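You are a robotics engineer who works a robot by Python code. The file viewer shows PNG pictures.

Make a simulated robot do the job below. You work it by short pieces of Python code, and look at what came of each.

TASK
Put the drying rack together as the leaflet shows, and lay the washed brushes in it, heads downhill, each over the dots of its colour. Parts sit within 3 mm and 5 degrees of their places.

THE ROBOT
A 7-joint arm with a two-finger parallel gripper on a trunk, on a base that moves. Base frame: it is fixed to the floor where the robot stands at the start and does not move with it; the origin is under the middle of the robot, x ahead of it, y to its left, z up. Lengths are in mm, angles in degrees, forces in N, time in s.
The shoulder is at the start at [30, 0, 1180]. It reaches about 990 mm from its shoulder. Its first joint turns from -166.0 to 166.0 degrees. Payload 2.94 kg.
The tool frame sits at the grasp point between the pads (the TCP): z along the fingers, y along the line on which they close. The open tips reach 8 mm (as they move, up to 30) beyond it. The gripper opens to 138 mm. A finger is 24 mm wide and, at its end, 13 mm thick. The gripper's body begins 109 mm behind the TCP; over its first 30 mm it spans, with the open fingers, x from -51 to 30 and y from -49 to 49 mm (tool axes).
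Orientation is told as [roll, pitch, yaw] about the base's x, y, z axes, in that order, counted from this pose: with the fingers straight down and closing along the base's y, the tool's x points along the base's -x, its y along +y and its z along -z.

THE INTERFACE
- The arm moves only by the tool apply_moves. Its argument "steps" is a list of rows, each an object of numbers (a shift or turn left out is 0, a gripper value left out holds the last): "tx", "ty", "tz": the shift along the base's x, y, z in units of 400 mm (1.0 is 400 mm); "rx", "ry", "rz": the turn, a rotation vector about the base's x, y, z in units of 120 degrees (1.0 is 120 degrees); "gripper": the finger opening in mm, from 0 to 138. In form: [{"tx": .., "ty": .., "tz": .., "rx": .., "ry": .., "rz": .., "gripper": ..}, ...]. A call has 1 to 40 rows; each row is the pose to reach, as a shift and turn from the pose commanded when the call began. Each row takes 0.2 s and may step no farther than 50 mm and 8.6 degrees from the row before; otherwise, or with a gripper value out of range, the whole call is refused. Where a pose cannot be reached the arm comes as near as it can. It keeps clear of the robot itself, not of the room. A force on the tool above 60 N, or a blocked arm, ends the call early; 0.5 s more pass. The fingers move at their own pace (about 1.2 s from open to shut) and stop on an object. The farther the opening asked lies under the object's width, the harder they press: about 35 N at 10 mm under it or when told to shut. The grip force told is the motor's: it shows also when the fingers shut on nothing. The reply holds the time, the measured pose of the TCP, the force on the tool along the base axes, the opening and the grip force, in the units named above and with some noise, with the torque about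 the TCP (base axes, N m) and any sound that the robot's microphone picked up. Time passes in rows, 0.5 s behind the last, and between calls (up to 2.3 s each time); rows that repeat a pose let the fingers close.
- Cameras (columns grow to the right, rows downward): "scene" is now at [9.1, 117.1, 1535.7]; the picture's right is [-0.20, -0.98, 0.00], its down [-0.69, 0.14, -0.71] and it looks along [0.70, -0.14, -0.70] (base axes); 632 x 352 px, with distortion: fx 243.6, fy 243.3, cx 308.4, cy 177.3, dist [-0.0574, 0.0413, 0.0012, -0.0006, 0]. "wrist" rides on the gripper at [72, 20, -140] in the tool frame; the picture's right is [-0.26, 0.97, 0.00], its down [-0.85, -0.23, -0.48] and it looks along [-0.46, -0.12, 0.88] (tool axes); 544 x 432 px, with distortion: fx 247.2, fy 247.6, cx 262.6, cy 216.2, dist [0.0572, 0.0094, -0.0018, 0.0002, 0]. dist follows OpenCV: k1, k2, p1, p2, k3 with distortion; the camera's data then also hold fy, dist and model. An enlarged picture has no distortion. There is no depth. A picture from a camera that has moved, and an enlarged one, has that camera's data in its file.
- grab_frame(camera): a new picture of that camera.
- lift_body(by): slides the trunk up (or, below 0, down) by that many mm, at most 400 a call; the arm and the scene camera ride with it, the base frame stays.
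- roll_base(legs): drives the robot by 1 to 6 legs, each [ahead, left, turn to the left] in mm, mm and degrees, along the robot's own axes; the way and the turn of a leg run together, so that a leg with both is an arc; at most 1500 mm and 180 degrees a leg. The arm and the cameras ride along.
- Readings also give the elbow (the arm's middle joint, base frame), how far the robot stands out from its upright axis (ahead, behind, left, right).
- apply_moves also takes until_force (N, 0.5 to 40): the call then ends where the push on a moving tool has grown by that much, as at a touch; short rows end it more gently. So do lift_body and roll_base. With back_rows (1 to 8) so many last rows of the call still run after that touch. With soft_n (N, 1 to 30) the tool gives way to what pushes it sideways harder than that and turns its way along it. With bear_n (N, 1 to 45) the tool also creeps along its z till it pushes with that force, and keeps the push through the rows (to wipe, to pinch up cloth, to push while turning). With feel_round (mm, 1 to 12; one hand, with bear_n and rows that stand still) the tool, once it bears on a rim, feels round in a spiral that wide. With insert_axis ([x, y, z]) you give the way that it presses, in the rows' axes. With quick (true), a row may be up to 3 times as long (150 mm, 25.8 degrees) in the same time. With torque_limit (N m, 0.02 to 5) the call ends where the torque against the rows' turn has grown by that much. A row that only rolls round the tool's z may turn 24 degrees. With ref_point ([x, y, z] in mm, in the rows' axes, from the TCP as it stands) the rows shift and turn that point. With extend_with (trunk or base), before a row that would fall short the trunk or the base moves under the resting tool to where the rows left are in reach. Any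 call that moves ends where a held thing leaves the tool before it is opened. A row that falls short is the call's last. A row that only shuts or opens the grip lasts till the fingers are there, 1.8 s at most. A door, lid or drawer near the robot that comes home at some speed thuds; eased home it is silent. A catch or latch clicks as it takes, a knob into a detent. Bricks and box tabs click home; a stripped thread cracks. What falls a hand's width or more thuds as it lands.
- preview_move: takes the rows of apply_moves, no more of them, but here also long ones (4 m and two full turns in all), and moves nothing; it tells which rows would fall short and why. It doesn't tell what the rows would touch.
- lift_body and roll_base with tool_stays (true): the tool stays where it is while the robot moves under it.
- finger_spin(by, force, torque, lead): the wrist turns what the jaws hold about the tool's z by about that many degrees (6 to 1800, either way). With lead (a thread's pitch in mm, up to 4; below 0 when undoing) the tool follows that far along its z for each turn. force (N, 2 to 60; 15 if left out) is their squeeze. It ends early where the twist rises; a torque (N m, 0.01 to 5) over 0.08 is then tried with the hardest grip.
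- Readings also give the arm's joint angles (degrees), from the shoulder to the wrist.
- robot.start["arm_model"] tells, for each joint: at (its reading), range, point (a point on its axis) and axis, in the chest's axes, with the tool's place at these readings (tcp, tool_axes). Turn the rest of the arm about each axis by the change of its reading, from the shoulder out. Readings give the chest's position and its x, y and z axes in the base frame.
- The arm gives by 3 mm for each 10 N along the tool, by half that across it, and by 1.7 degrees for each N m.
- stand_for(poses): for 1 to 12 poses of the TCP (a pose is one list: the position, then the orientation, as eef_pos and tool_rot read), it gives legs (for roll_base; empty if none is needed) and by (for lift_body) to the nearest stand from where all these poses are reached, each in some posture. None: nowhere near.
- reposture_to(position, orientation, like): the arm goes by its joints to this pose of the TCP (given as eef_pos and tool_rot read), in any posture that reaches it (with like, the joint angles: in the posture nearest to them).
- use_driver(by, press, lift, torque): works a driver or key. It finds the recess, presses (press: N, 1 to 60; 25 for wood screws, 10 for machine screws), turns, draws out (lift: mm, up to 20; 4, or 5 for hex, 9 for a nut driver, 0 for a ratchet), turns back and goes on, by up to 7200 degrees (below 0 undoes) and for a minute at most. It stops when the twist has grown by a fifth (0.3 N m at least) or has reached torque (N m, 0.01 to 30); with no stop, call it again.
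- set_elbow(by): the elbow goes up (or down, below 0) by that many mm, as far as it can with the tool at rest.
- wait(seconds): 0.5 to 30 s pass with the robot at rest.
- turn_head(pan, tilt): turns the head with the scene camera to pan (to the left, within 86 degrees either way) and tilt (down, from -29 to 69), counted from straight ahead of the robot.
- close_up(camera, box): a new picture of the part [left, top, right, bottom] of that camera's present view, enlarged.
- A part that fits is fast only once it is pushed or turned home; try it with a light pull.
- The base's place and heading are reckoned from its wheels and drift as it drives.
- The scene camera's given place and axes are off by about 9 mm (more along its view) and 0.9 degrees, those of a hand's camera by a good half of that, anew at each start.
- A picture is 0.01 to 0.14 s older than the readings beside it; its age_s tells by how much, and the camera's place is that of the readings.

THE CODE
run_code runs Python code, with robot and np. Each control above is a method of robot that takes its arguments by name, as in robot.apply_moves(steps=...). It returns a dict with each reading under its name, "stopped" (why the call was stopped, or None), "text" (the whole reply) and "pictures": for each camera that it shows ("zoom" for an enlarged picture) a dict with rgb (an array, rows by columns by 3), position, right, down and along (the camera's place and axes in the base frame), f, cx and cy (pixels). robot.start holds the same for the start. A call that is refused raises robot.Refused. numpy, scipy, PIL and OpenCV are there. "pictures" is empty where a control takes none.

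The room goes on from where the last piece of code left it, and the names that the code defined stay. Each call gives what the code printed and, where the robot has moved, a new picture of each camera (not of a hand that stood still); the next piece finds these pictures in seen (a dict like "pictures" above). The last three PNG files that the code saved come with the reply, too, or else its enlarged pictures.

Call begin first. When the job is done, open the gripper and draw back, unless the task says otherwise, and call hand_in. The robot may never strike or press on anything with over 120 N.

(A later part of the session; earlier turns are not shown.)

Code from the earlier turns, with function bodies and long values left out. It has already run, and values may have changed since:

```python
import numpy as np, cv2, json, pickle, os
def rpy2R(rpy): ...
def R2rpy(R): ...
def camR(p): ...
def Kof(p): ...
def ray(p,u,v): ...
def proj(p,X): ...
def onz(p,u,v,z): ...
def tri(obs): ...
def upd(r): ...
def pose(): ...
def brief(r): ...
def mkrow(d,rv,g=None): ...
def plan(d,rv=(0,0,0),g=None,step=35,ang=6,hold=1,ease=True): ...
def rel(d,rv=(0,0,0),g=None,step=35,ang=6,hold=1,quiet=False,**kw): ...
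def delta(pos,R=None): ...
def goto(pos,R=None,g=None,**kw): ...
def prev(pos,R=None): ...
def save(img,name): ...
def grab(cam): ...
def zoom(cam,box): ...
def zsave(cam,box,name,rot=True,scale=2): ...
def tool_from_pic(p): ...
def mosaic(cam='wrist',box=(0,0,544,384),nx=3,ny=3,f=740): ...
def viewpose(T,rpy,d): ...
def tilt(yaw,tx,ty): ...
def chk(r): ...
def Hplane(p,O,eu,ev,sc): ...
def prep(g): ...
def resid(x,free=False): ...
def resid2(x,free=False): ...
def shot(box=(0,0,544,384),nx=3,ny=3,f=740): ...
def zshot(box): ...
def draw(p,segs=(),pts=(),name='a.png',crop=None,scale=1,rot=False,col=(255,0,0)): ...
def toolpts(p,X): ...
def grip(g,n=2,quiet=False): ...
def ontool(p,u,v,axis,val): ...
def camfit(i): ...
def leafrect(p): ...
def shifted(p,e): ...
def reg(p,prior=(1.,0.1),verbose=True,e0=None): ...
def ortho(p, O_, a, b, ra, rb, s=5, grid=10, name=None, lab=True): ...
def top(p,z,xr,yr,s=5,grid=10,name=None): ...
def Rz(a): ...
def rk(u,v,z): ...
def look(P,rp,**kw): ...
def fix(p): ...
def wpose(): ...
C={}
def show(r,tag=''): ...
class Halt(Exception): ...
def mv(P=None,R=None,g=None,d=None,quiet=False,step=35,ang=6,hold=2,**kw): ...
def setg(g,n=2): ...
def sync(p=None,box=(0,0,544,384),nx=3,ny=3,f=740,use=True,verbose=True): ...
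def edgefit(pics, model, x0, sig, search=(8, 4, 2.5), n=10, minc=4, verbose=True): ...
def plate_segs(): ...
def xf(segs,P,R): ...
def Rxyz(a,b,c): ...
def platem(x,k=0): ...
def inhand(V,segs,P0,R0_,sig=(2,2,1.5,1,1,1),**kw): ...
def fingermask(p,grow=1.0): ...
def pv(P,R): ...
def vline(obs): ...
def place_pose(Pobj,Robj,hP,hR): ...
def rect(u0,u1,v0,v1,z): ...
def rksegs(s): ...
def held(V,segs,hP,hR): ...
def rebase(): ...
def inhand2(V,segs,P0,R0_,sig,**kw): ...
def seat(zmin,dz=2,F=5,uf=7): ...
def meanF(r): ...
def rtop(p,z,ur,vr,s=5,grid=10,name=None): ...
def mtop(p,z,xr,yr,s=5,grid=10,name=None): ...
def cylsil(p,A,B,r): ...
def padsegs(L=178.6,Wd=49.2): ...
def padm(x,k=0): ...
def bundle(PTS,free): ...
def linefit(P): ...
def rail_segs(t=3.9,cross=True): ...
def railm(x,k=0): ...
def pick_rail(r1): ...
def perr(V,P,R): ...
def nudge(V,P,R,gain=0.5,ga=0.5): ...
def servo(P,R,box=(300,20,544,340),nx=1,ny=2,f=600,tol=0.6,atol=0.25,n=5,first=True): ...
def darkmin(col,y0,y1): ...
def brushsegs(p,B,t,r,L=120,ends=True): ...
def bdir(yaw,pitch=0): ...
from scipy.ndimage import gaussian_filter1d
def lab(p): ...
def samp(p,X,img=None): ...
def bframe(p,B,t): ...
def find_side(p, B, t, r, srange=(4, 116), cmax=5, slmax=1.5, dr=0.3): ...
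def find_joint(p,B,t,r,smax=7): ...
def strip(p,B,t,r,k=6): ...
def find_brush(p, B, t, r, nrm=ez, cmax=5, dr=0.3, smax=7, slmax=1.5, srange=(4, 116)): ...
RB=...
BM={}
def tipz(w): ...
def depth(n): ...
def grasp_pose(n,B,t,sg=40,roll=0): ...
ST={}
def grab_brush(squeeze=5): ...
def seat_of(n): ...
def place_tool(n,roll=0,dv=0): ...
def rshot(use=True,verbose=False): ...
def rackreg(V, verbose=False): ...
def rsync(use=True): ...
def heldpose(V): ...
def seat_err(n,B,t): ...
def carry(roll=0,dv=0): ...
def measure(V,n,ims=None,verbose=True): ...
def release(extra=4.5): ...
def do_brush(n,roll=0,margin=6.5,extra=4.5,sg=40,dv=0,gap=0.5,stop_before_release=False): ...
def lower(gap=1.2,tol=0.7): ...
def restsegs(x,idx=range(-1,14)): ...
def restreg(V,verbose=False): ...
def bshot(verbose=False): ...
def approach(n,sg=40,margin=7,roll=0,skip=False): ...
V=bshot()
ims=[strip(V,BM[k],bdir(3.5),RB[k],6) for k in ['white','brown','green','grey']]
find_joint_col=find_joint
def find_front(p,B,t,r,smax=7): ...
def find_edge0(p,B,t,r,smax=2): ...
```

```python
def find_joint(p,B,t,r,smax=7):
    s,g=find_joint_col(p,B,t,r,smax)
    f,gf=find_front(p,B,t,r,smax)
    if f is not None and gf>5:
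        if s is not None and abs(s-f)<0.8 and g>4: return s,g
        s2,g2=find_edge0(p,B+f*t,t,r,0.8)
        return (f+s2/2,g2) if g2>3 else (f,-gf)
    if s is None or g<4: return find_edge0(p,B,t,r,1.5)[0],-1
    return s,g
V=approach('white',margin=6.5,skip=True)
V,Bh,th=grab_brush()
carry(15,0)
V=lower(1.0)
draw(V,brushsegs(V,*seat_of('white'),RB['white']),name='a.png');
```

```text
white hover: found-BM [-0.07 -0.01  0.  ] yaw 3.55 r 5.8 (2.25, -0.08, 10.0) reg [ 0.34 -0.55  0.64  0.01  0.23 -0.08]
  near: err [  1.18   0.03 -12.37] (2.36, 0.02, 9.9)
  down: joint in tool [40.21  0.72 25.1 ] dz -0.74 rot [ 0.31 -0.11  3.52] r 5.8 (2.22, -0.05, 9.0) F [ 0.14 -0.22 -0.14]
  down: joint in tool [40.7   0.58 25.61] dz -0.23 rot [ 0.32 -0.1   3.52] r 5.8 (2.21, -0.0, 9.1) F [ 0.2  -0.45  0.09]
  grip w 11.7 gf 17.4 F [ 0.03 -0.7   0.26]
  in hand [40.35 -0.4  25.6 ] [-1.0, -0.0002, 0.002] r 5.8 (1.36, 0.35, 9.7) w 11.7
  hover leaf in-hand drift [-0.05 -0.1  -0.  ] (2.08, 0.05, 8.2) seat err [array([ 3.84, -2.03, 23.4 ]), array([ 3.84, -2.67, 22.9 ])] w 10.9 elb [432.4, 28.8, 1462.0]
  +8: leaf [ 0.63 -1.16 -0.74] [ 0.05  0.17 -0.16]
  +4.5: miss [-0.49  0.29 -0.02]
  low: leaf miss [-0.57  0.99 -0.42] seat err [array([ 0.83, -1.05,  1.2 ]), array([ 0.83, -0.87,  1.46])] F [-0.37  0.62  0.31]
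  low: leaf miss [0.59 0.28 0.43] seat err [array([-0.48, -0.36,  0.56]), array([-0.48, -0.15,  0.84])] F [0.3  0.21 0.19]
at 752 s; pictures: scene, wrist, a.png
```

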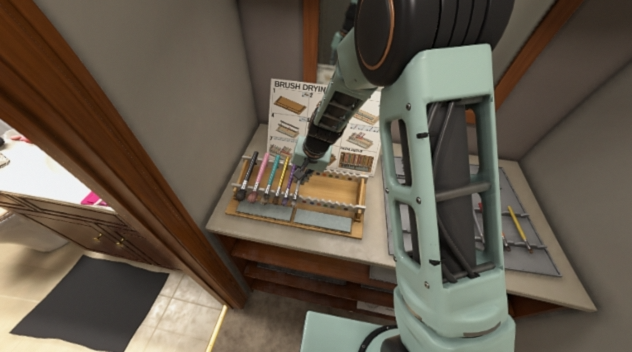

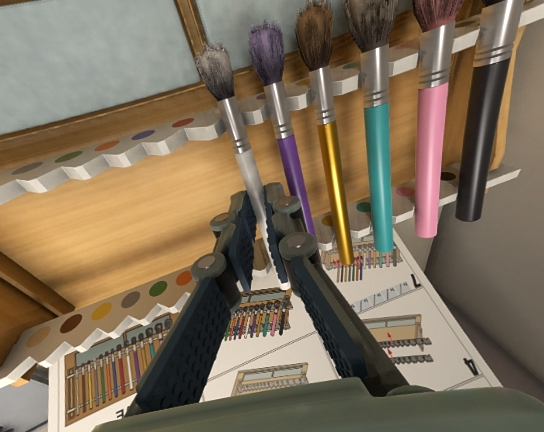

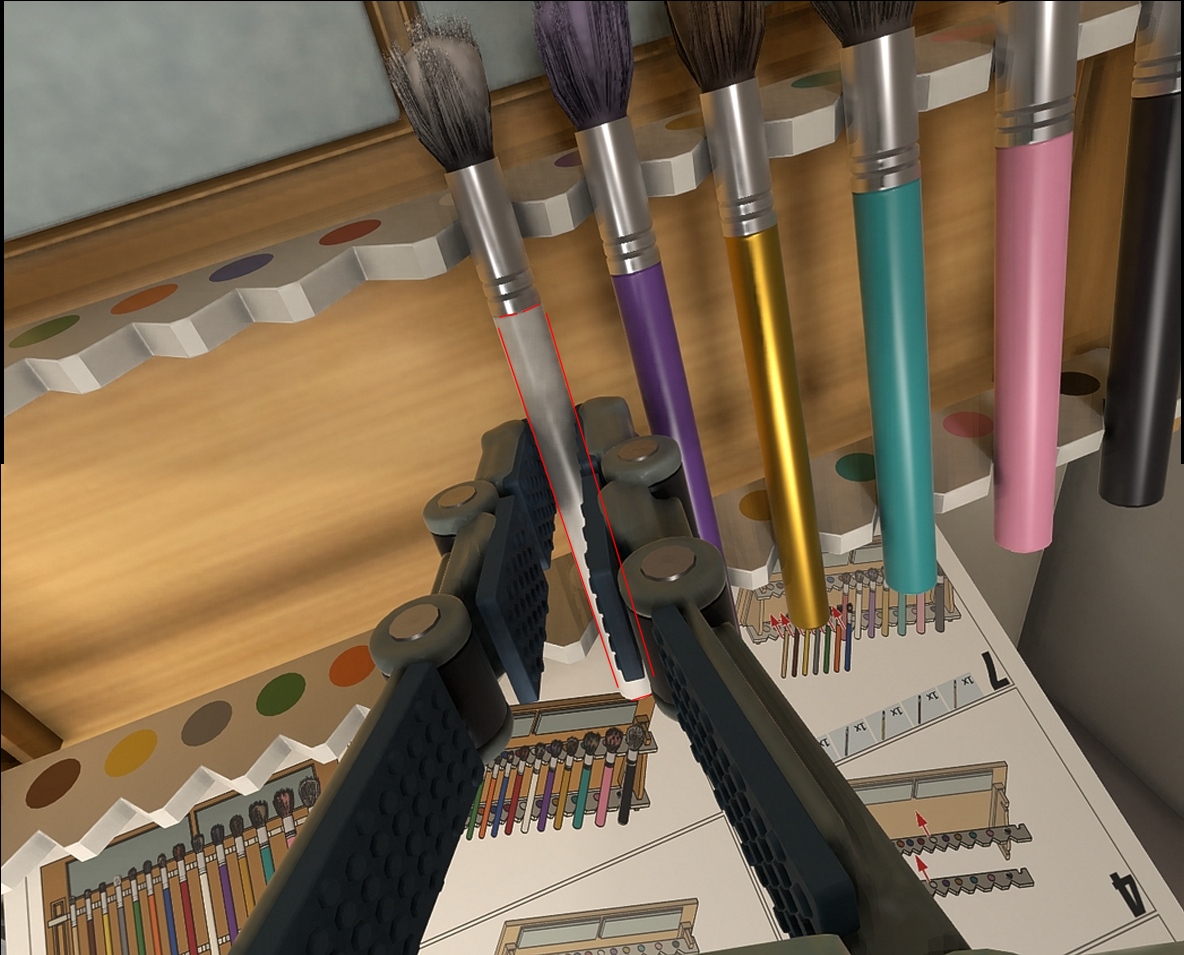

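```python
V=release(4.5)
for k in ['purple','gold']: measure(V,k)
V=do_brush('red',roll=18,gap=1.0)
for k in ['white','purple']: measure(V,k)
draw(V,list(brushsegs(V,*seat_of('white'),RB['white']))+list(brushsegs(V,*seat_of('red'),RB['red'])),name='a.png');
```

```text
open w 16.3 F [ 0.06 -0.21  0.09]
  white   along -0.35 side -0.47 / 0.02 r 5.80 (2.67, -0.35, 10.0)
  purple  along -0.20 side -0.27 / 0.22 r 5.80 (3.44, -0.2, 23.6)
  gold    along 0.15 side -0.22 / -0.01 r 6.08 (2.4, 0.15, 20.7)
red hover: found-BM [-0.2   0.04  0.  ] yaw 3.45 r 5.2 (2.13, -0.2, 24.9) reg [ 0.18  0.03  0.86 -0.08  0.11 -0.03]
  near: err [  0.17   0.17 -11.98] (1.99, -0.05, 24.0)
  down: joint in tool [40.89 -0.14 25.87] dz 0.17 rot [-0.22 -0.23  3.72] r 5.5 (1.98, -0.0, 24.0) F [-0.18  0.18 -0.16]
  grip w 10.6 gf 16.8 F [0.   0.18 0.02]
  in hand [40.84 -0.51 25.92] [-1.0, 0.0023, 0.0037] r 5.35 (1.98, 0.05, 23.5) w 10.6
  hover leaf in-hand drift [ 0.    0.06 -0.  ] (2.4, -0.0, 21.9) seat err [array([ 3.3 , -0.77, 25.06]), array([ 3.29, -0.92, 24.62])] w 10.6 elb [438.3, -4.3, 1465.0]
  +8: leaf [ 1.18  1.36 -0.33] [0.15 0.34 0.02]
  +4.5: miss [ 0.02 -1.31  0.05]
  low: leaf miss [-0.35 -0.04 -0.07] seat err [array([0.53, 0.  , 0.83]), array([0.53, 0.12, 1.27])] F [ 0.4  -0.59  0.87]
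  open w 14.8 F [ 0.12 -0.13  0.43]
  red     along 0.50 side -0.21 / 0.08 r 5.35 (3.2, 0.5, 25.4)
  white   along -0.45 side -0.28 / 0.23 r 5.80 (2.52, -0.45, 11.8)
  purple  along -0.30 side -0.06 / 0.15 r 5.85 (3.2, -0.3, 23.7)
at 792 s; pictures: scene, wrist, a.png
```

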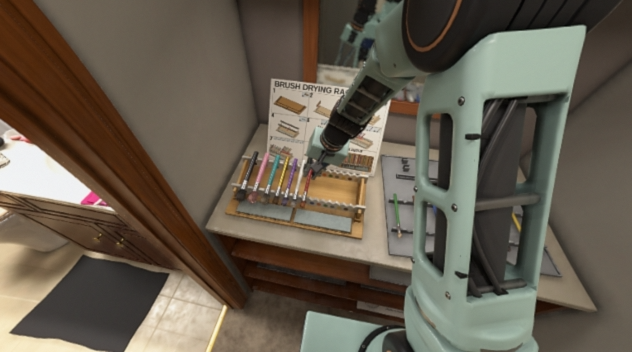

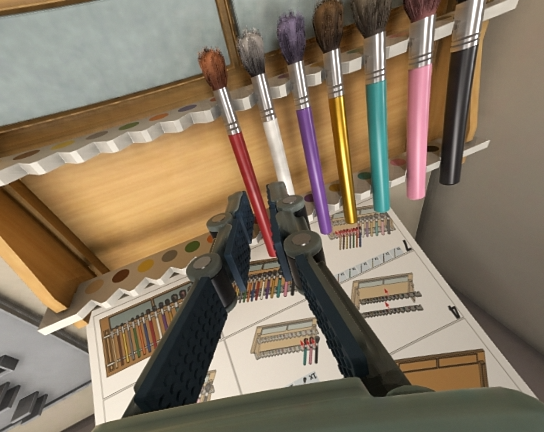

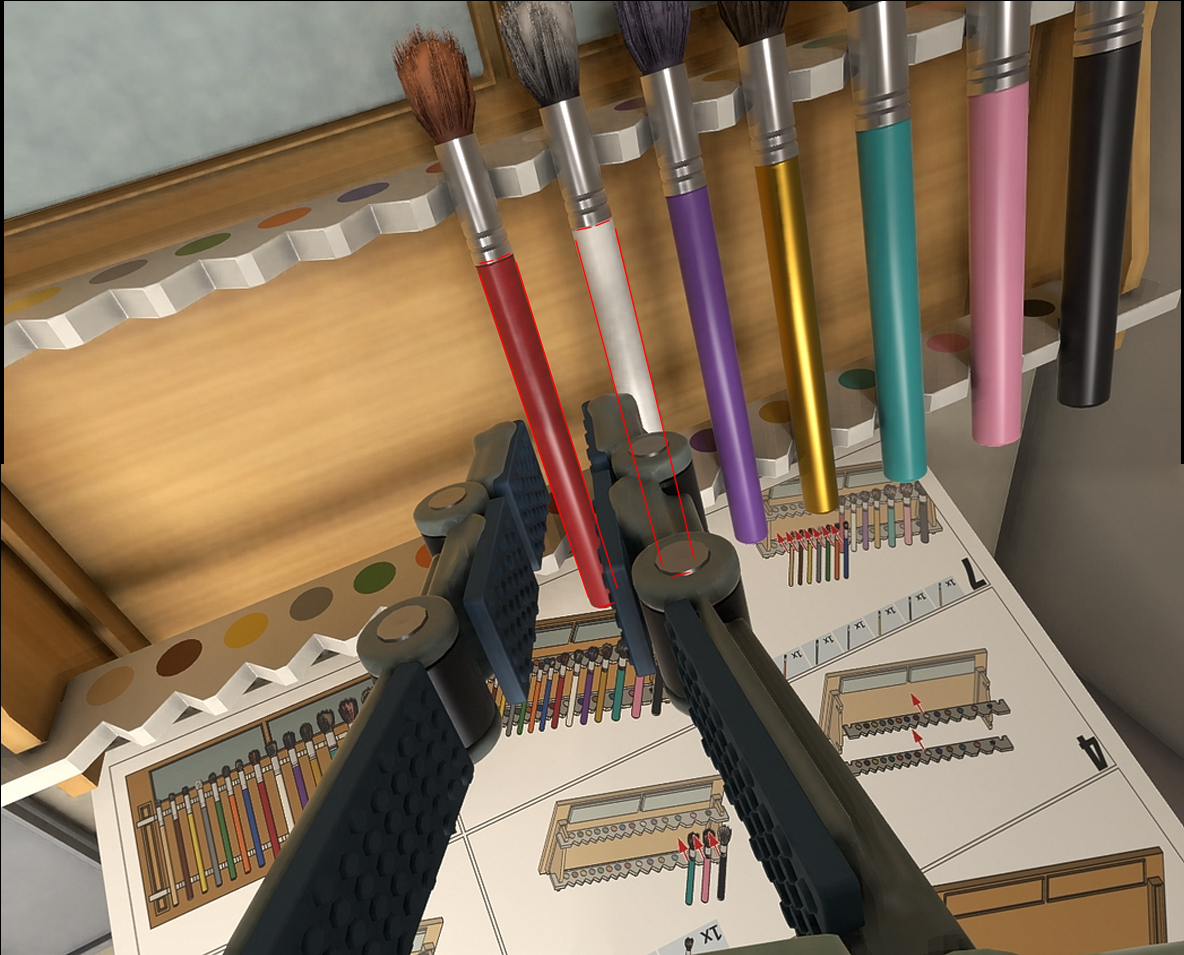

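```python
V=do_brush('blue',roll=24,gap=1.1,stop_before_release=True)
for k in ['red','white']: measure(V,k)
draw(V,list(brushsegs(V,*seat_of('blue'),RB['blue'])),name='a.png');
```

```text
blue hover: found-BM [-0.1   0.05  0.  ] yaw 3.35 r 4.38 (2.02, -0.1, 21.7) reg [0.54 0.31 0.57 0.03 0.07 0.05]
  near: err [ -0.28  -0.26 -10.47] (1.95, -0.0, 21.8)
  down: joint in tool [39.31 -0.19 27.5 ] dz 1.15 rot [0.01 0.06 3.8 ] r 4.33 (1.92, 0.05, 21.3) F [ 0.08  0.26 -0.14]
  down: joint in tool [39.42  0.77 26.42] dz 0.07 rot [-0.01  0.06  3.8 ] r 4.33 (1.76, -0.0, 22.2) F [-0.03  0.23 -0.04]
  grip w 9.4 gf 16.1 F [-0.01 -0.1   0.11]
  in hand [40.32 -0.46 26.44] [-1.0, -0.0006, -0.0008] r 4.58 (2.05, -0.9, 23.9) w 9.1
  hover leaf in-hand drift [ 0.   -0.06  0.  ] (2.34, -0.0, 21.6) seat err [array([ 3.13, -1.32, 24.33]), array([ 3.13, -2.02, 23.86])] w 9.1 elb [447.8, -44.9, 1467.6]
  +8: leaf [ 0.4  -0.48 -0.05] [-0.13  0.22 -0.14]
  +4.5: miss [0.09 0.15 0.27]
  low: leaf miss [0.1  0.14 0.42] seat err [array([ 0.03, -0.21,  0.58]), array([ 0.03, -0.02,  0.88])] F [-0.48 -0.08  0.71]
  red     along 0.55 side -0.00 / -0.00 r 5.35 (2.47, 0.55, 24.2)
  white   along -0.35 side 0.05 / 0.28 r 5.75 (2.55, -0.35, 10.8)
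at 822 s; pictures: scene, wrist, a.png
```

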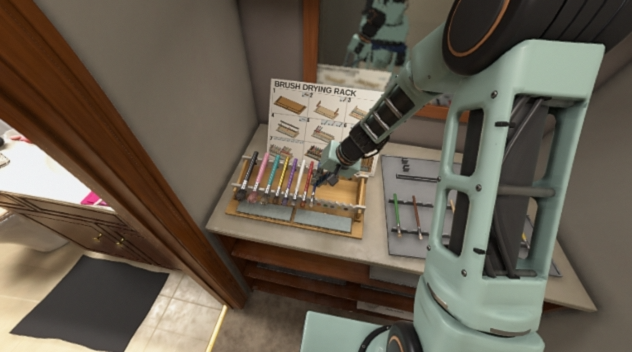

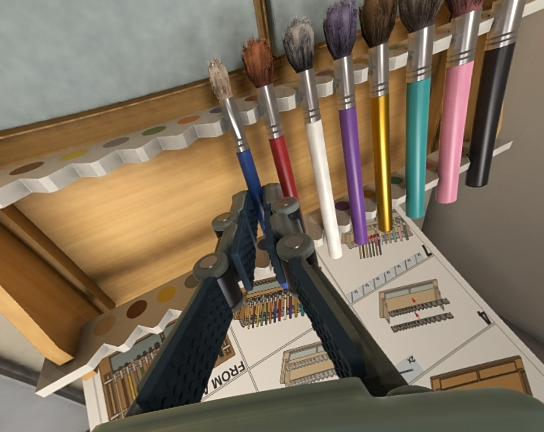

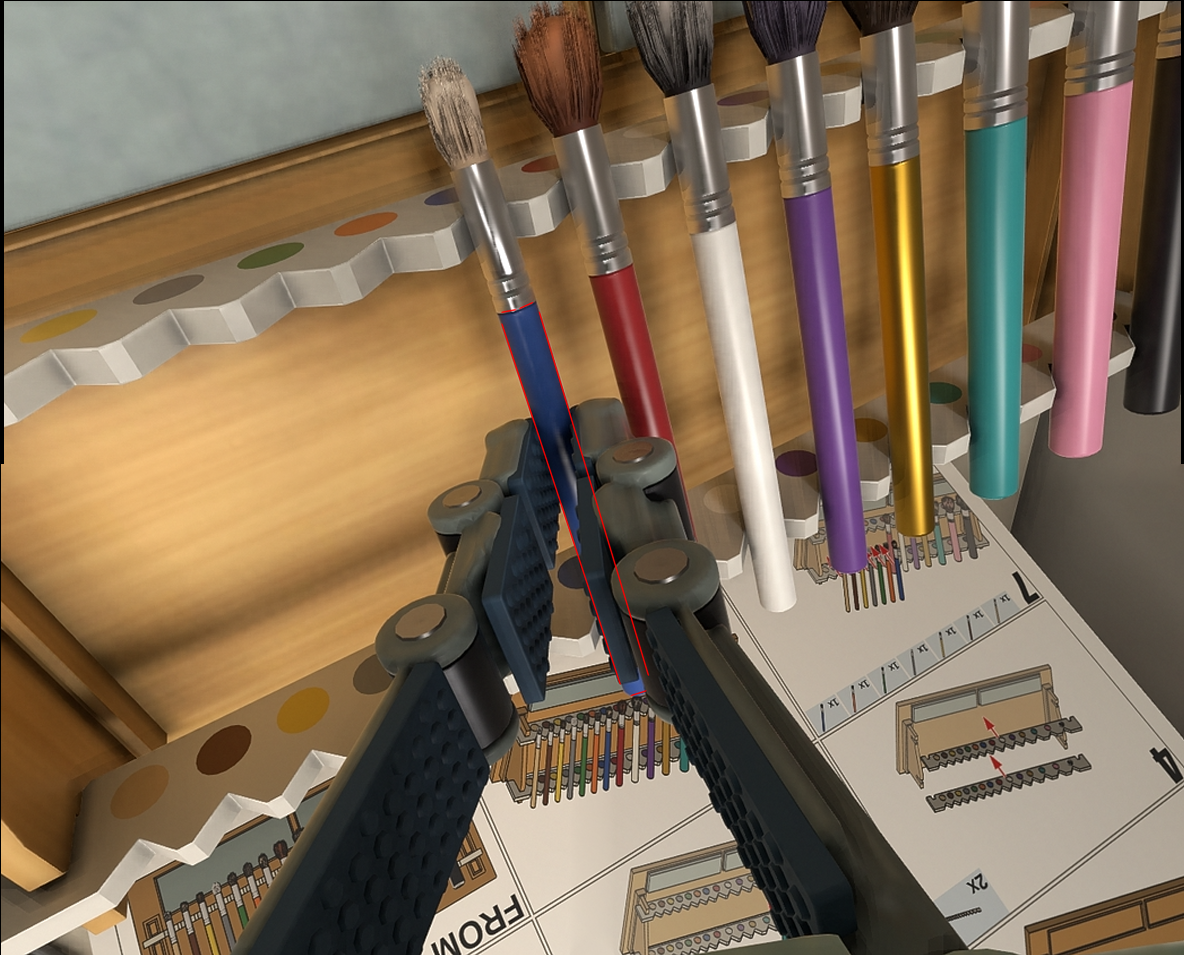

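```python
V=release(4.5)
for k in ['red','white']: measure(V,k)
V=do_brush('orange',roll=29,gap=1.1,stop_before_release=True)
for k in ['blue','red']: measure(V,k)
draw(V,list(brushsegs(V,*seat_of('orange'),RB['orange']))+list(brushsegs(V,*seat_of('blue'),RB['blue'])),name='a.png');
```

```text
open w 13.4 F [ 0.24 -0.07  0.23]
  blue    along 0.35 side -0.11 / 0.19 r 4.58 (3.73, 0.35, 23.7)
  red     along 0.45 side -0.12 / 0.30 r 5.35 (3.07, 0.45, 24.0)
  white   along -0.40 side -0.01 / 0.21 r 5.70 (2.8, -0.4, 12.2)
orange hover: found-BM [-0.3   0.03  0.  ] yaw 3.5 r 4.38 (2.21, -0.3, 23.2) reg [ 0.25 -0.58  1.09  0.    0.09 -0.08]
  near: err [ 1.2  -1.41 -9.33] (2.06, -0.0, 21.4)
  down: joint in tool [41.3   0.26 25.51] dz -0.71 rot [ 0.14 -0.11  3.42] r 4.58 (2.06, -0.0, 22.6) F [-0.1  -0.33  0.05]
  down: joint in tool [41.32  0.24 26.51] dz 0.29 rot [ 0.13 -0.11  3.42] r 4.58 (2.02, -0.0, 22.6) F [-0.14 -0.3   0.18]
  grip w 9.3 gf 18.2 F [0.09 0.34 0.14]
  in hand [41.17 -0.55 26.53] [-1.0, 0.0016, 0.0016] r 4.48 (1.83, 0.15, 22.4) w 9.3
  hover leaf in-hand drift [-0.   -0.06  0.  ] (1.97, -0.0, 22.6) seat err [array([ 2.49, -1.21, 26.04]), array([ 2.49, -1.14, 25.81])] w 9.3 elb [455.3, -74.1, 1464.3]
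  +8: leaf [-0.68  0.33  0.16] [ 0.   -0.13 -0.04]
  +4.5: miss [-0.44  0.26 -0.1 ]
  low: leaf miss [ 0.48  0.22 -0.27] seat err [array([-0.23, -0.24,  1.53]), array([-0.23, -0.19,  1.28])] F [-0.02 -0.18 -0.21]
  blue    along 0.40 side 0.16 / 0.59 r 4.58 (3.11, 0.4, 23.0)
  red     along 0.50 side 0.30 / 0.65 r 5.30 (2.83, 0.5, 25.2)
at 860 s; pictures: scene, wrist, a.png
```

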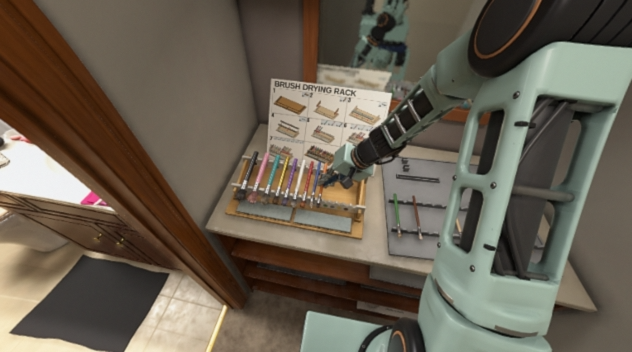

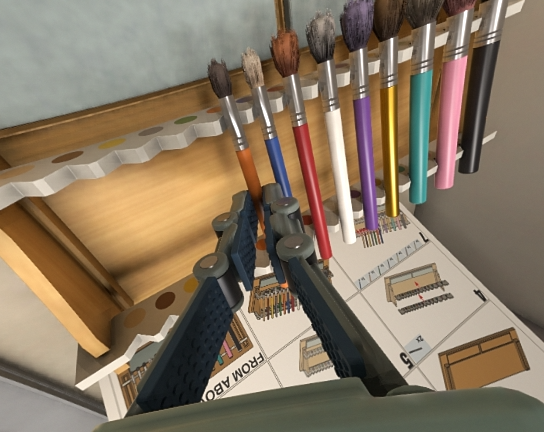

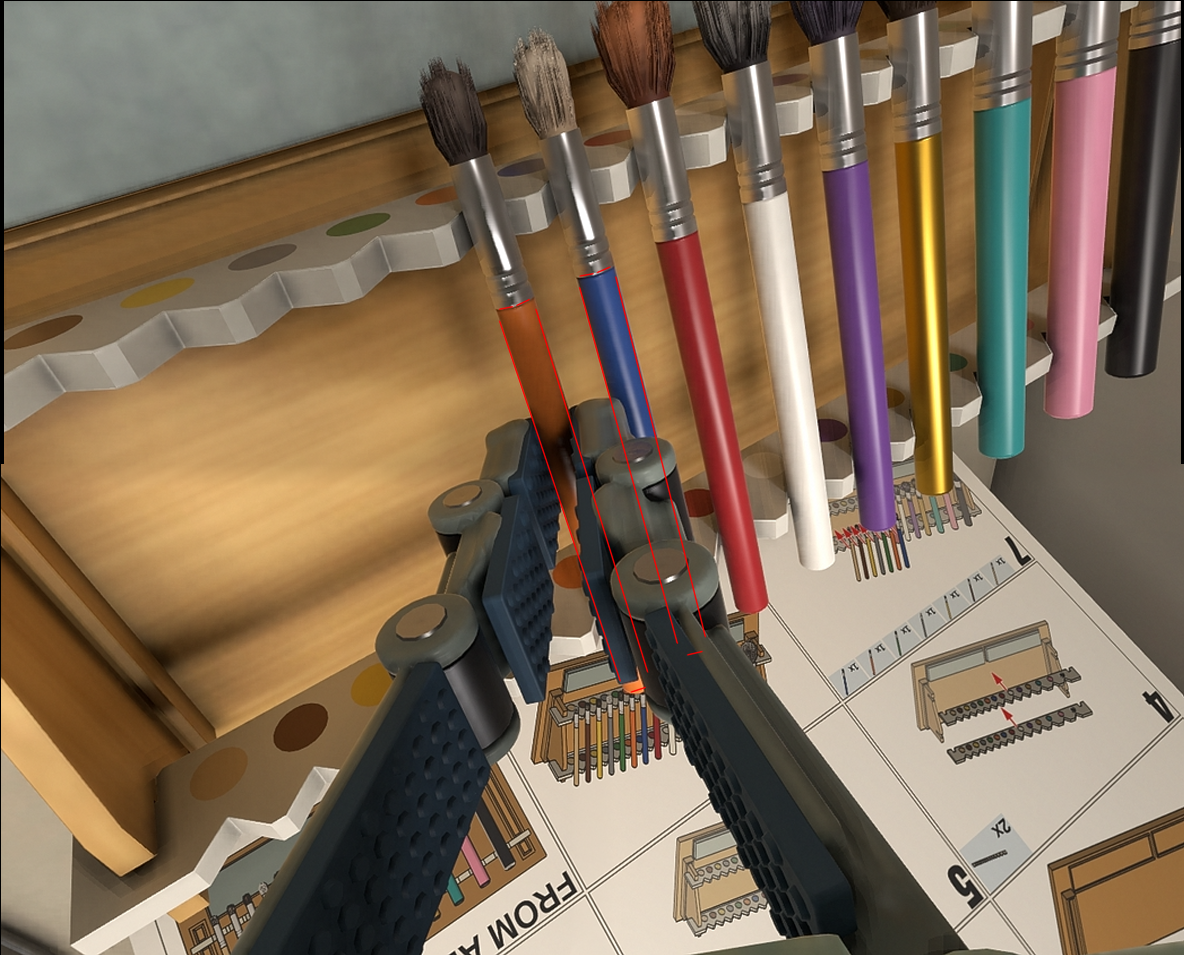

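```python
V=release(4.5)
for k in ['blue','red']: measure(V,k)
V=do_brush('green',roll=29,gap=1.1,stop_before_release=True)
for k in ['orange','blue']: measure(V,k)
draw(V,list(brushsegs(V,*seat_of('orange'),RB['orange']))+list(brushsegs(V,*seat_of('green'),RB['green'])),name='a.png');
```

```text
open w 14.0 F [ 0.06  0.   -0.08]
  orange  along -0.60 side -0.01 / 0.30 r 4.48 (2.82, -0.6, 22.4)
  blue    along 0.30 side 0.05 / 0.47 r 4.58 (3.8, 0.3, 21.9)
  red     along 0.45 side 0.10 / 0.66 r 5.30 (3.07, 0.45, 23.6)
green hover: found-BM [-0.1   0.04  0.  ] yaw 3.5 r 4.4 (2.23, -0.1, 18.1) reg [-0.03  0.36  0.49 -0.04  0.14 -0.06]
  near: err [ -0.17   1.19 -10.32] (1.96, 0.05, 18.2)
  down: joint in tool [40.19 -1.43 27.42] dz 1.02 rot [0.09 0.17 3.26] r 4.4 (2.28, -0.0, 17.2) F [-0.06 -0.36 -0.2 ]
  down: joint in tool [40.24 -1.35 26.28] dz -0.08 rot [-0.02  0.11  3.27] r 4.4 (2.3, -0.05, 17.5) F [ 0.   -0.49  0.03]
  grip w 8.8 gf 26.3 F [-0.06 -0.05 -0.09]
  in hand [40.14 -0.54 25.8 ] [-1.0, -0.0015, -0.0032] r 4.4 (2.09, 0.1, 17.6) w 8.8
  hover leaf in-hand drift [ 0. -0. -0.] (2.23, -0.0, 17.6) seat err [array([ 2.63, -0.78, 25.22]), array([ 2.63, -0.61, 25.09])] w 8.8 elb [454.5, -85.0, 1465.0]
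  +8: leaf [-0.48  0.34  0.5 ] [-0.07 -0.07 -0.12]
  +4.5: miss [-0.26  0.09 -0.  ]
  low: leaf miss [-0.34  0.2  -0.36] seat err [array([ 0.6 , -0.26,  1.43]), array([ 0.6 , -0.08,  1.28])] F [-0.31  0.03 -0.19]
  orange  along -0.50 side 0.23 / 0.23 r 4.48 (2.18, -0.5, 22.7)
  blue    along 0.40 side 0.29 / 0.76 r 4.53 (3.5, 0.4, 24.6)
at 893 s; pictures: scene, wrist, a.png
```

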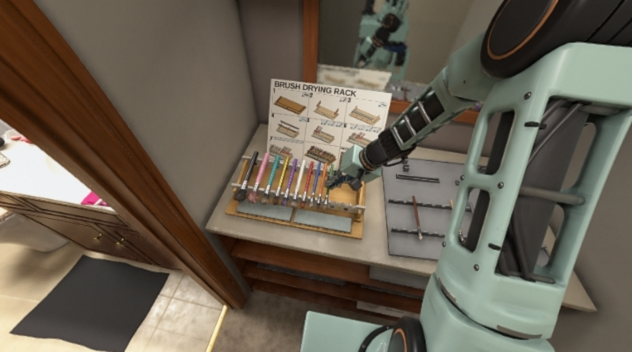

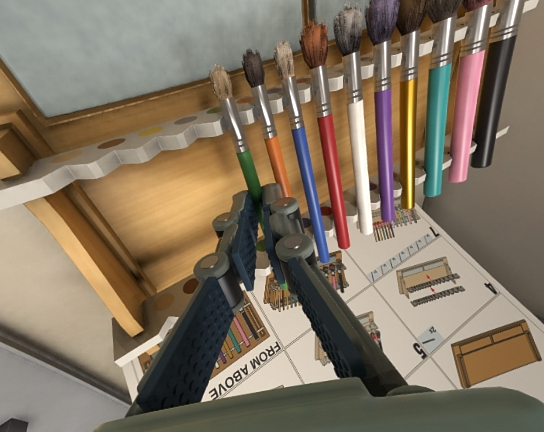

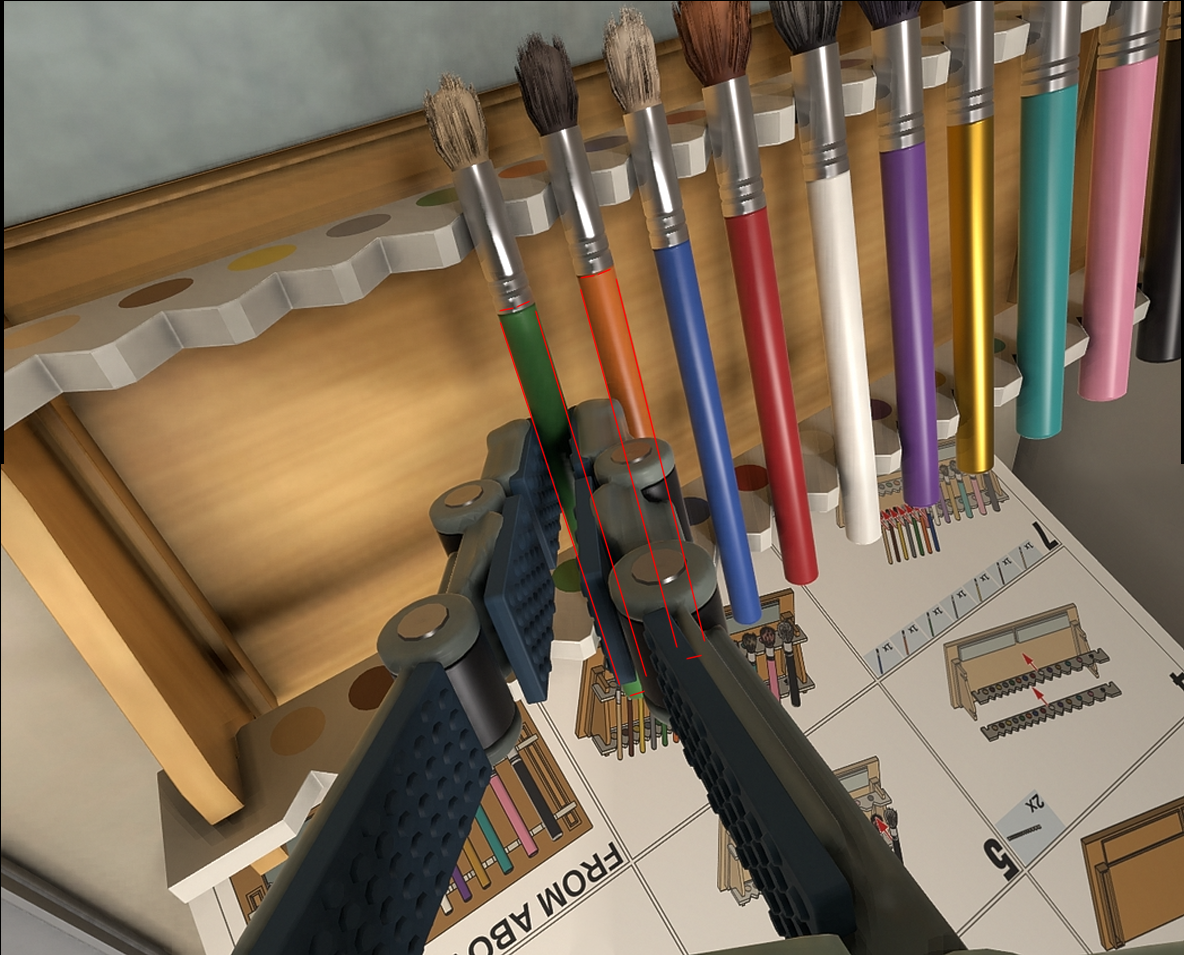

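```python
V=release(4.5)
for k in ['orange','blue']: measure(V,k)
mv([C['P'][0],C['P'][1],985],quiet=True)
V=approach('grey',margin=6.5)
draw(V,brushsegs(V,ST['B'],ST['t'],RB['grey']),name='a.png');
```

```text
open w 13.8 F [-0.1  -0.01  0.04]
  green   along 0.60 side 0.05 / 0.35 r 4.40 (3.12, 0.6, 17.6)
  orange  along -0.60 side 0.04 / 0.46 r 4.48 (2.89, -0.6, 23.5)
  blue    along 0.30 side 0.16 / 0.71 r 4.53 (3.82, 0.3, 24.5)
grey hover: found-BM [-0.26 -0.21  0.  ] yaw 3.4 r 4.25 (1.5, -0.28, 9.0) reg [ 0.69  0.07  1.02  0.    0.08 -0.07]
  near: err [  0.3   -0.09 -10.3 ] (1.53, 0.05, 10.0)
  down: joint in tool [39.28 -1.4  26.82] dz 0.44 rot [0.14 0.14 3.75] r 4.4 (1.84, -0.05, 9.9) F [ 0.23 -0.1   0.39]
at 909 s; pictures: scene, wrist, a.png
```

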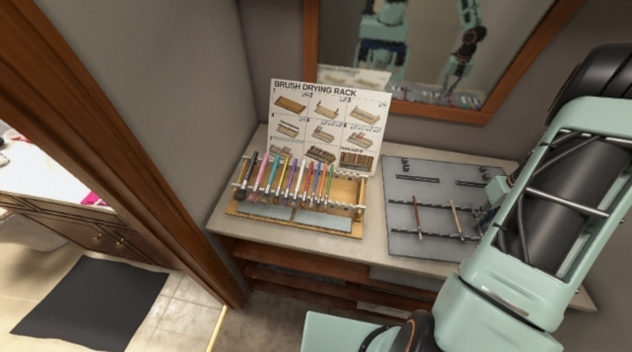

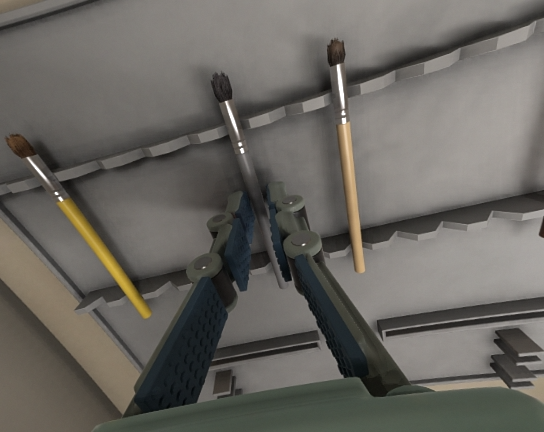

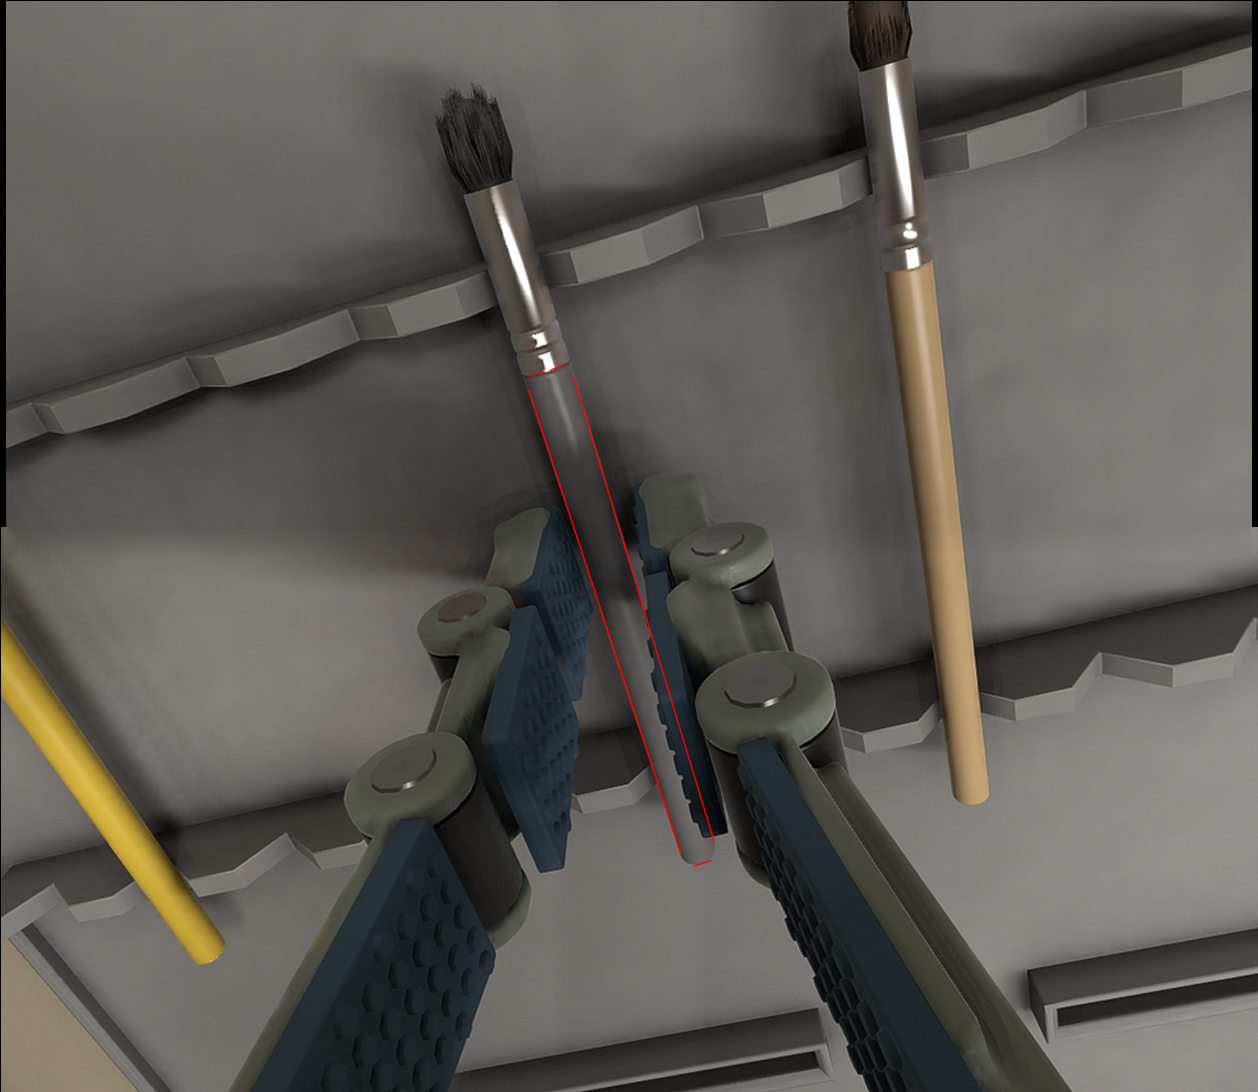

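```python
V,Bh,th=grab_brush()
carry(29,0)
V=lower(1.1)
for k in ['green','orange']: measure(V,k)
draw(V,list(brushsegs(V,*seat_of('grey'),RB['grey']))+list(brushsegs(V,*seat_of('green'),RB['green'])),name='a.png');
```

```text
grip w 9.0 gf 17.3 F [ 0.17  0.26 -0.03]
  in hand [39.63 -0.47 26.76] [-1.0, -0.007, -0.0018] r 4.3 (1.3, -0.35, 9.9) w 9.0
  hover leaf in-hand drift [ 0.   -0.01 -0.  ] (2.21, -0.0, 7.3) seat err [array([ 3.52, -2.7 , 25.32]), array([ 3.52, -3.09, 25.09])] w 9.0 elb [451.2, -91.3, 1462.5]
  +8: leaf [-0.03 -0.36  0.6 ] [-0.18  0.14 -0.18]
  +4.5: miss [-0.05  0.45  0.39]
  low: leaf miss [-0.79 -0.77 -0.86] seat err [array([1.12, 0.67, 1.7 ]), array([1.12, 0.95, 1.94])] F [-0.3  -0.1  -0.06]
  low: leaf miss [ 0.02 -0.15 -0.01] seat err [array([0.17, 0.05, 1.  ]), array([0.17, 0.31, 1.26])] F [-0.02  0.02  0.38]
  green   along 0.70 side 0.22 / 0.55 r 4.35 (2.56, 0.7, 18.7)
  orange  along -0.50 side 0.22 / 0.81 r 4.48 (2.77, -0.5, 25.6)
at 929 s; pictures: scene, wrist, a.png
```

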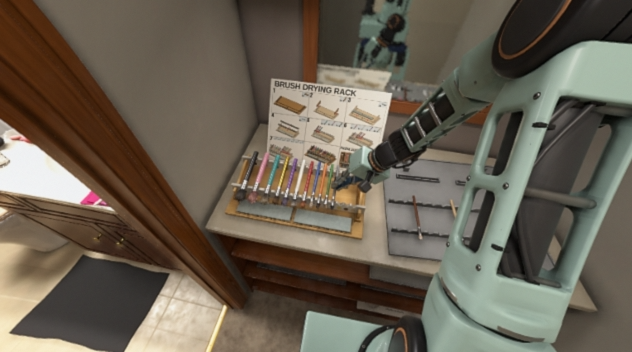

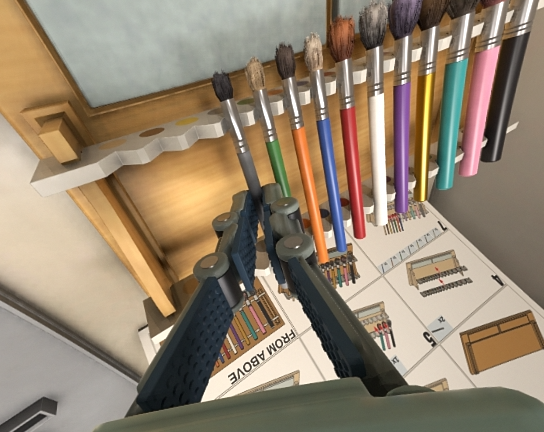

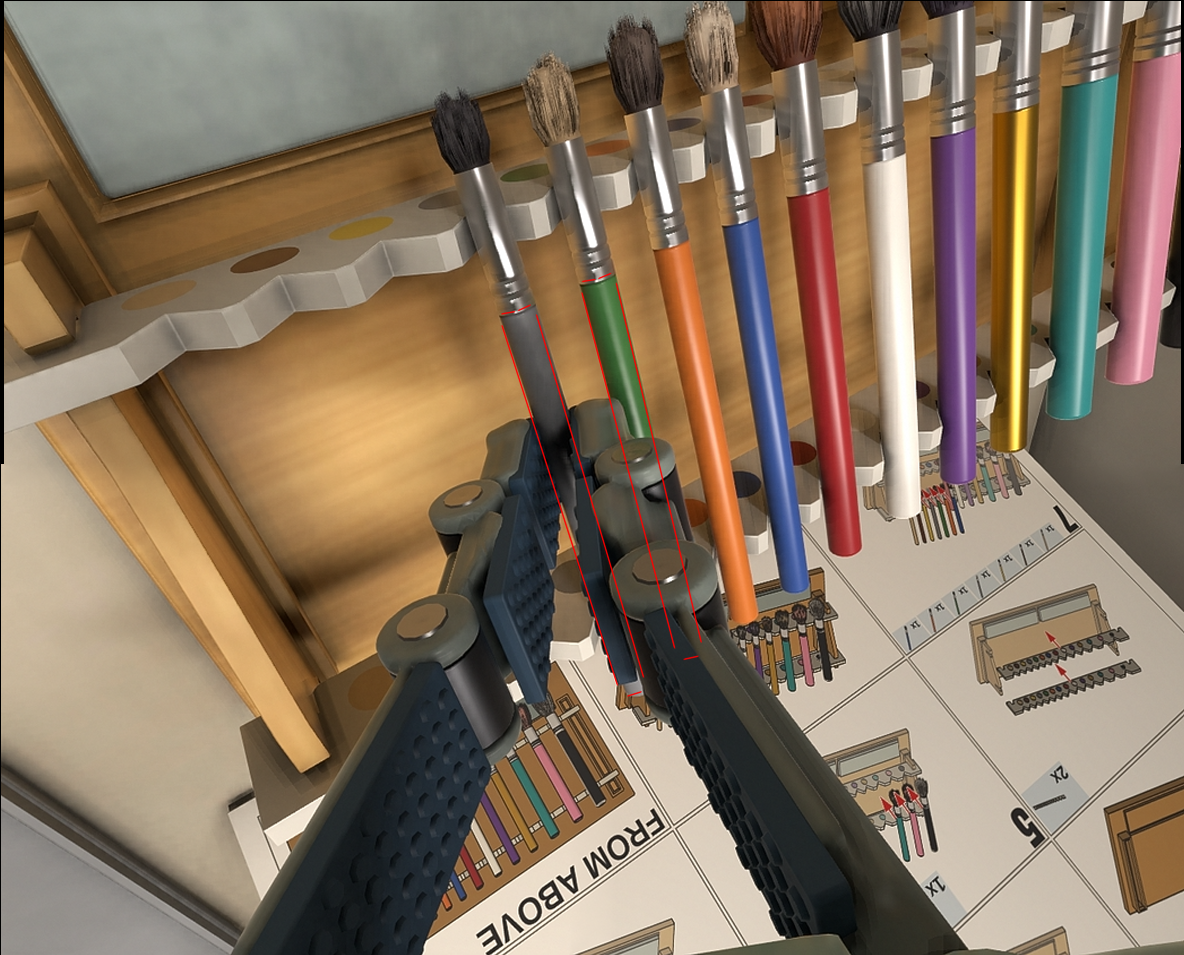

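```python
V=release(4.5)
for k in ['green','orange']: measure(V,k)
V=do_brush('yellow',roll=28,gap=1.1,stop_before_release=True)
for k in ['grey','green']: measure(V,k)
draw(V,list(brushsegs(V,*seat_of('grey'),RB['grey']))+list(brushsegs(V,*seat_of('yellow'),RB['yellow'])),name='a.png');
```

```text
open w 13.8 F [-0.19  0.1   0.  ]
  grey    along 0.05 side 0.05 / 0.35 r 4.30 (3.07, 0.05, 7.8)
  green   along 0.60 side 0.10 / 0.53 r 4.40 (3.4, 0.6, 17.6)
  orange  along -0.60 side 0.16 / 0.60 r 4.43 (2.61, -0.6, 25.9)
yellow hover: found-BM [-0.4  -0.02  0.  ] yaw 3.4 r 4.2 (2.4, -0.4, 21.1) reg [ 0.43  0.44  0.15  0.02  0.15 -0.08]
  near: err [  0.22  -0.75 -10.05] (2.35, -0.0, 20.2)
  down: joint in tool [40.34  0.25 27.18] dz 1.01 rot [ 0.21 -0.13  3.48] r 4.2 (2.26, -0.0, 21.0) F [ 0.27 -0.12  0.05]
  down: joint in tool [40.28  0.21 25.67] dz -0.49 rot [ 0.24 -0.15  3.49] r 4.2 (2.24, -0.0, 19.8) F [-0.2  -0.05 -0.31]
  grip w 8.3 gf 12.9 F [-0.06  0.72  0.29]
  in hand [40.23 -0.5  25.78] [-1.0, 0.0005, 0.0028] r 4.15 (1.67, 0.05, 20.6) w 8.3
  hover leaf in-hand drift [-0.05 -0.05  0.  ] (1.63, 0.05, 23.0) seat err [array([ 3.82, -2.76, 24.72]), array([ 3.82, -2.92, 24.54])] w 8.3 elb [444.0, -98.5, 1466.5]
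  +8: leaf [-0.24 -0.19 -0.41] [ 0.14 -0.1   0.12]
  +4.5: miss [-0.25 -0.14 -0.04]
  low: leaf miss [-0.09 -0.09  0.3 ] seat err [array([0.23, 0.15, 0.85]), array([ 0.23, -0.01,  0.63])] F [-0.17 -0.27 -0.09]
  grey    along 0.10 side 0.21 / 0.64 r 4.30 (2.53, 0.1, 9.7)
  green   along 0.65 side 0.35 / 0.81 r 4.40 (3.02, 0.65, 19.1)
at 965 s; pictures: scene, wrist, a.png
```

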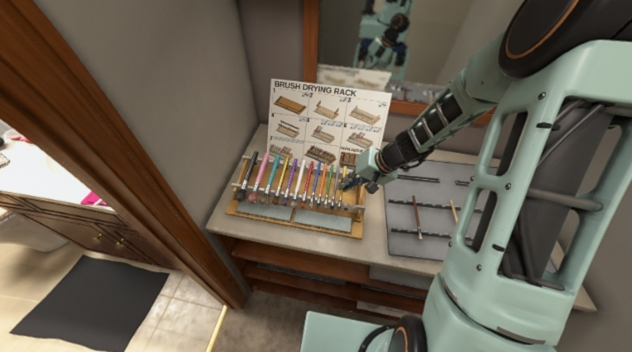

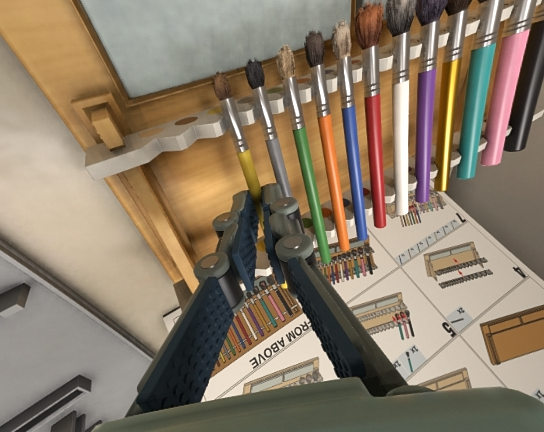

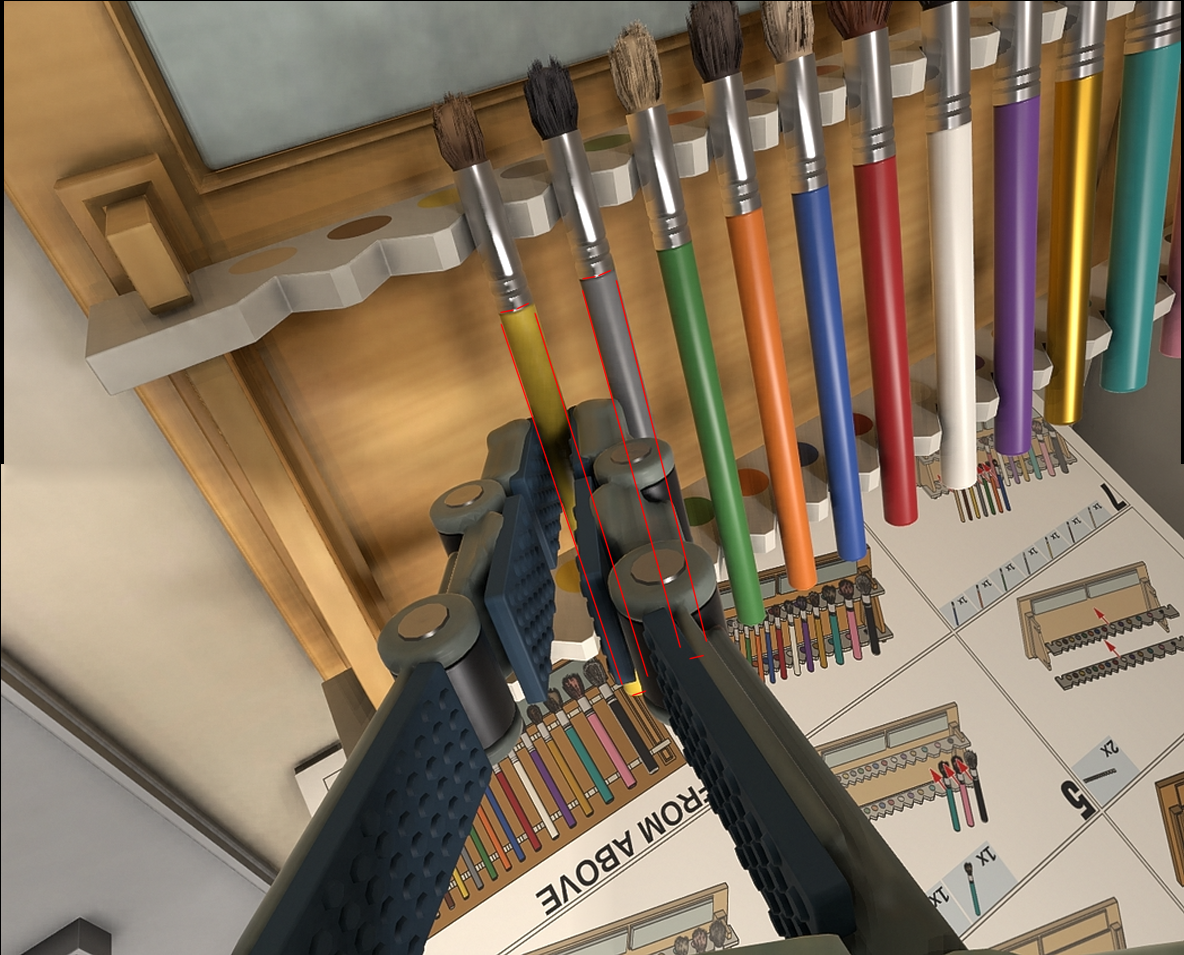

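```python
V=release(4.5)
for k in ['grey','green']: measure(V,k)
V=do_brush('brown',roll=27,gap=1.1,stop_before_release=True)
for k in ['yellow','grey']: measure(V,k)
PL=[[rk(-45,-200,889-45*.3),rk(45,-200,889+45*.3)],[rk(-45,-208,889-45*.3),rk(45,-208,889+45*.3)]]
draw(V,list(brushsegs(V,*seat_of('brown'),RB['brown']))+list(brushsegs(V,*seat_of('yellow'),RB['yellow']))+PL,name='a.png');
```

```text
open w 12.4 F [-0.11 -0.3  -0.26]
  yellow  along 0.15 side -0.01 / 0.30 r 4.10 (2.48, 0.15, 22.6)
  grey    along 0.05 side 0.10 / 0.42 r 4.30 (3.3, 0.05, 7.8)
  green   along 0.55 side 0.22 / 0.66 r 4.35 (3.08, 0.55, 18.9)
brown hover: found-BM [-0.04 -0.11  0.  ] yaw 3.55 r 3.82 (2.16, -0.05, 19.6) reg [ 0.2   0.96  1.   -0.05  0.09 -0.07]
  near: err [ 0.44  0.59 -9.52] (2.05, -0.0, 20.5)
  down: joint in tool [39.07  0.2  26.27] dz -0.14 rot [-0.21  0.22  3.72] r 3.77 (1.99, -0.0, 19.9) F [ 0.07 -0.29  0.23]
  grip w 7.8 gf 15.6 F [ 0.01 -0.05 -0.07]
  in hand [39.07 -0.55 26.29] [-1.0, 0.0017, -0.0041] r 4.02 (2.11, -0.0, 19.6) w 7.8
  hover leaf in-hand drift [-0.   -0.01 -0.  ] (2.35, -0.0, 18.0) seat err [array([ 4.97, -1.73, 25.01]), array([ 4.96, -1.34, 24.6 ])] w 7.8 elb [448.2, -99.3, 1467.9]
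  +8: leaf [-0.55  0.6   0.05] [-0.03  0.1   0.19]
  +4.5: miss [0.42 0.41 0.67]
  low: leaf miss [-0.48  0.1   0.21] seat err [array([0.63, 0.03, 0.72]), array([ 0.63, -0.31,  0.93])] F [ 0.13 -0.1  -0.28]
  yellow  along 0.20 side 0.10 / 0.63 r 4.10 (2.02, 0.2, 22.6)
  grey    along 0.10 side 0.35 / 0.69 r 4.30 (2.95, 0.1, 10.4)
at 995 s; pictures: scene, wrist, a.png
```

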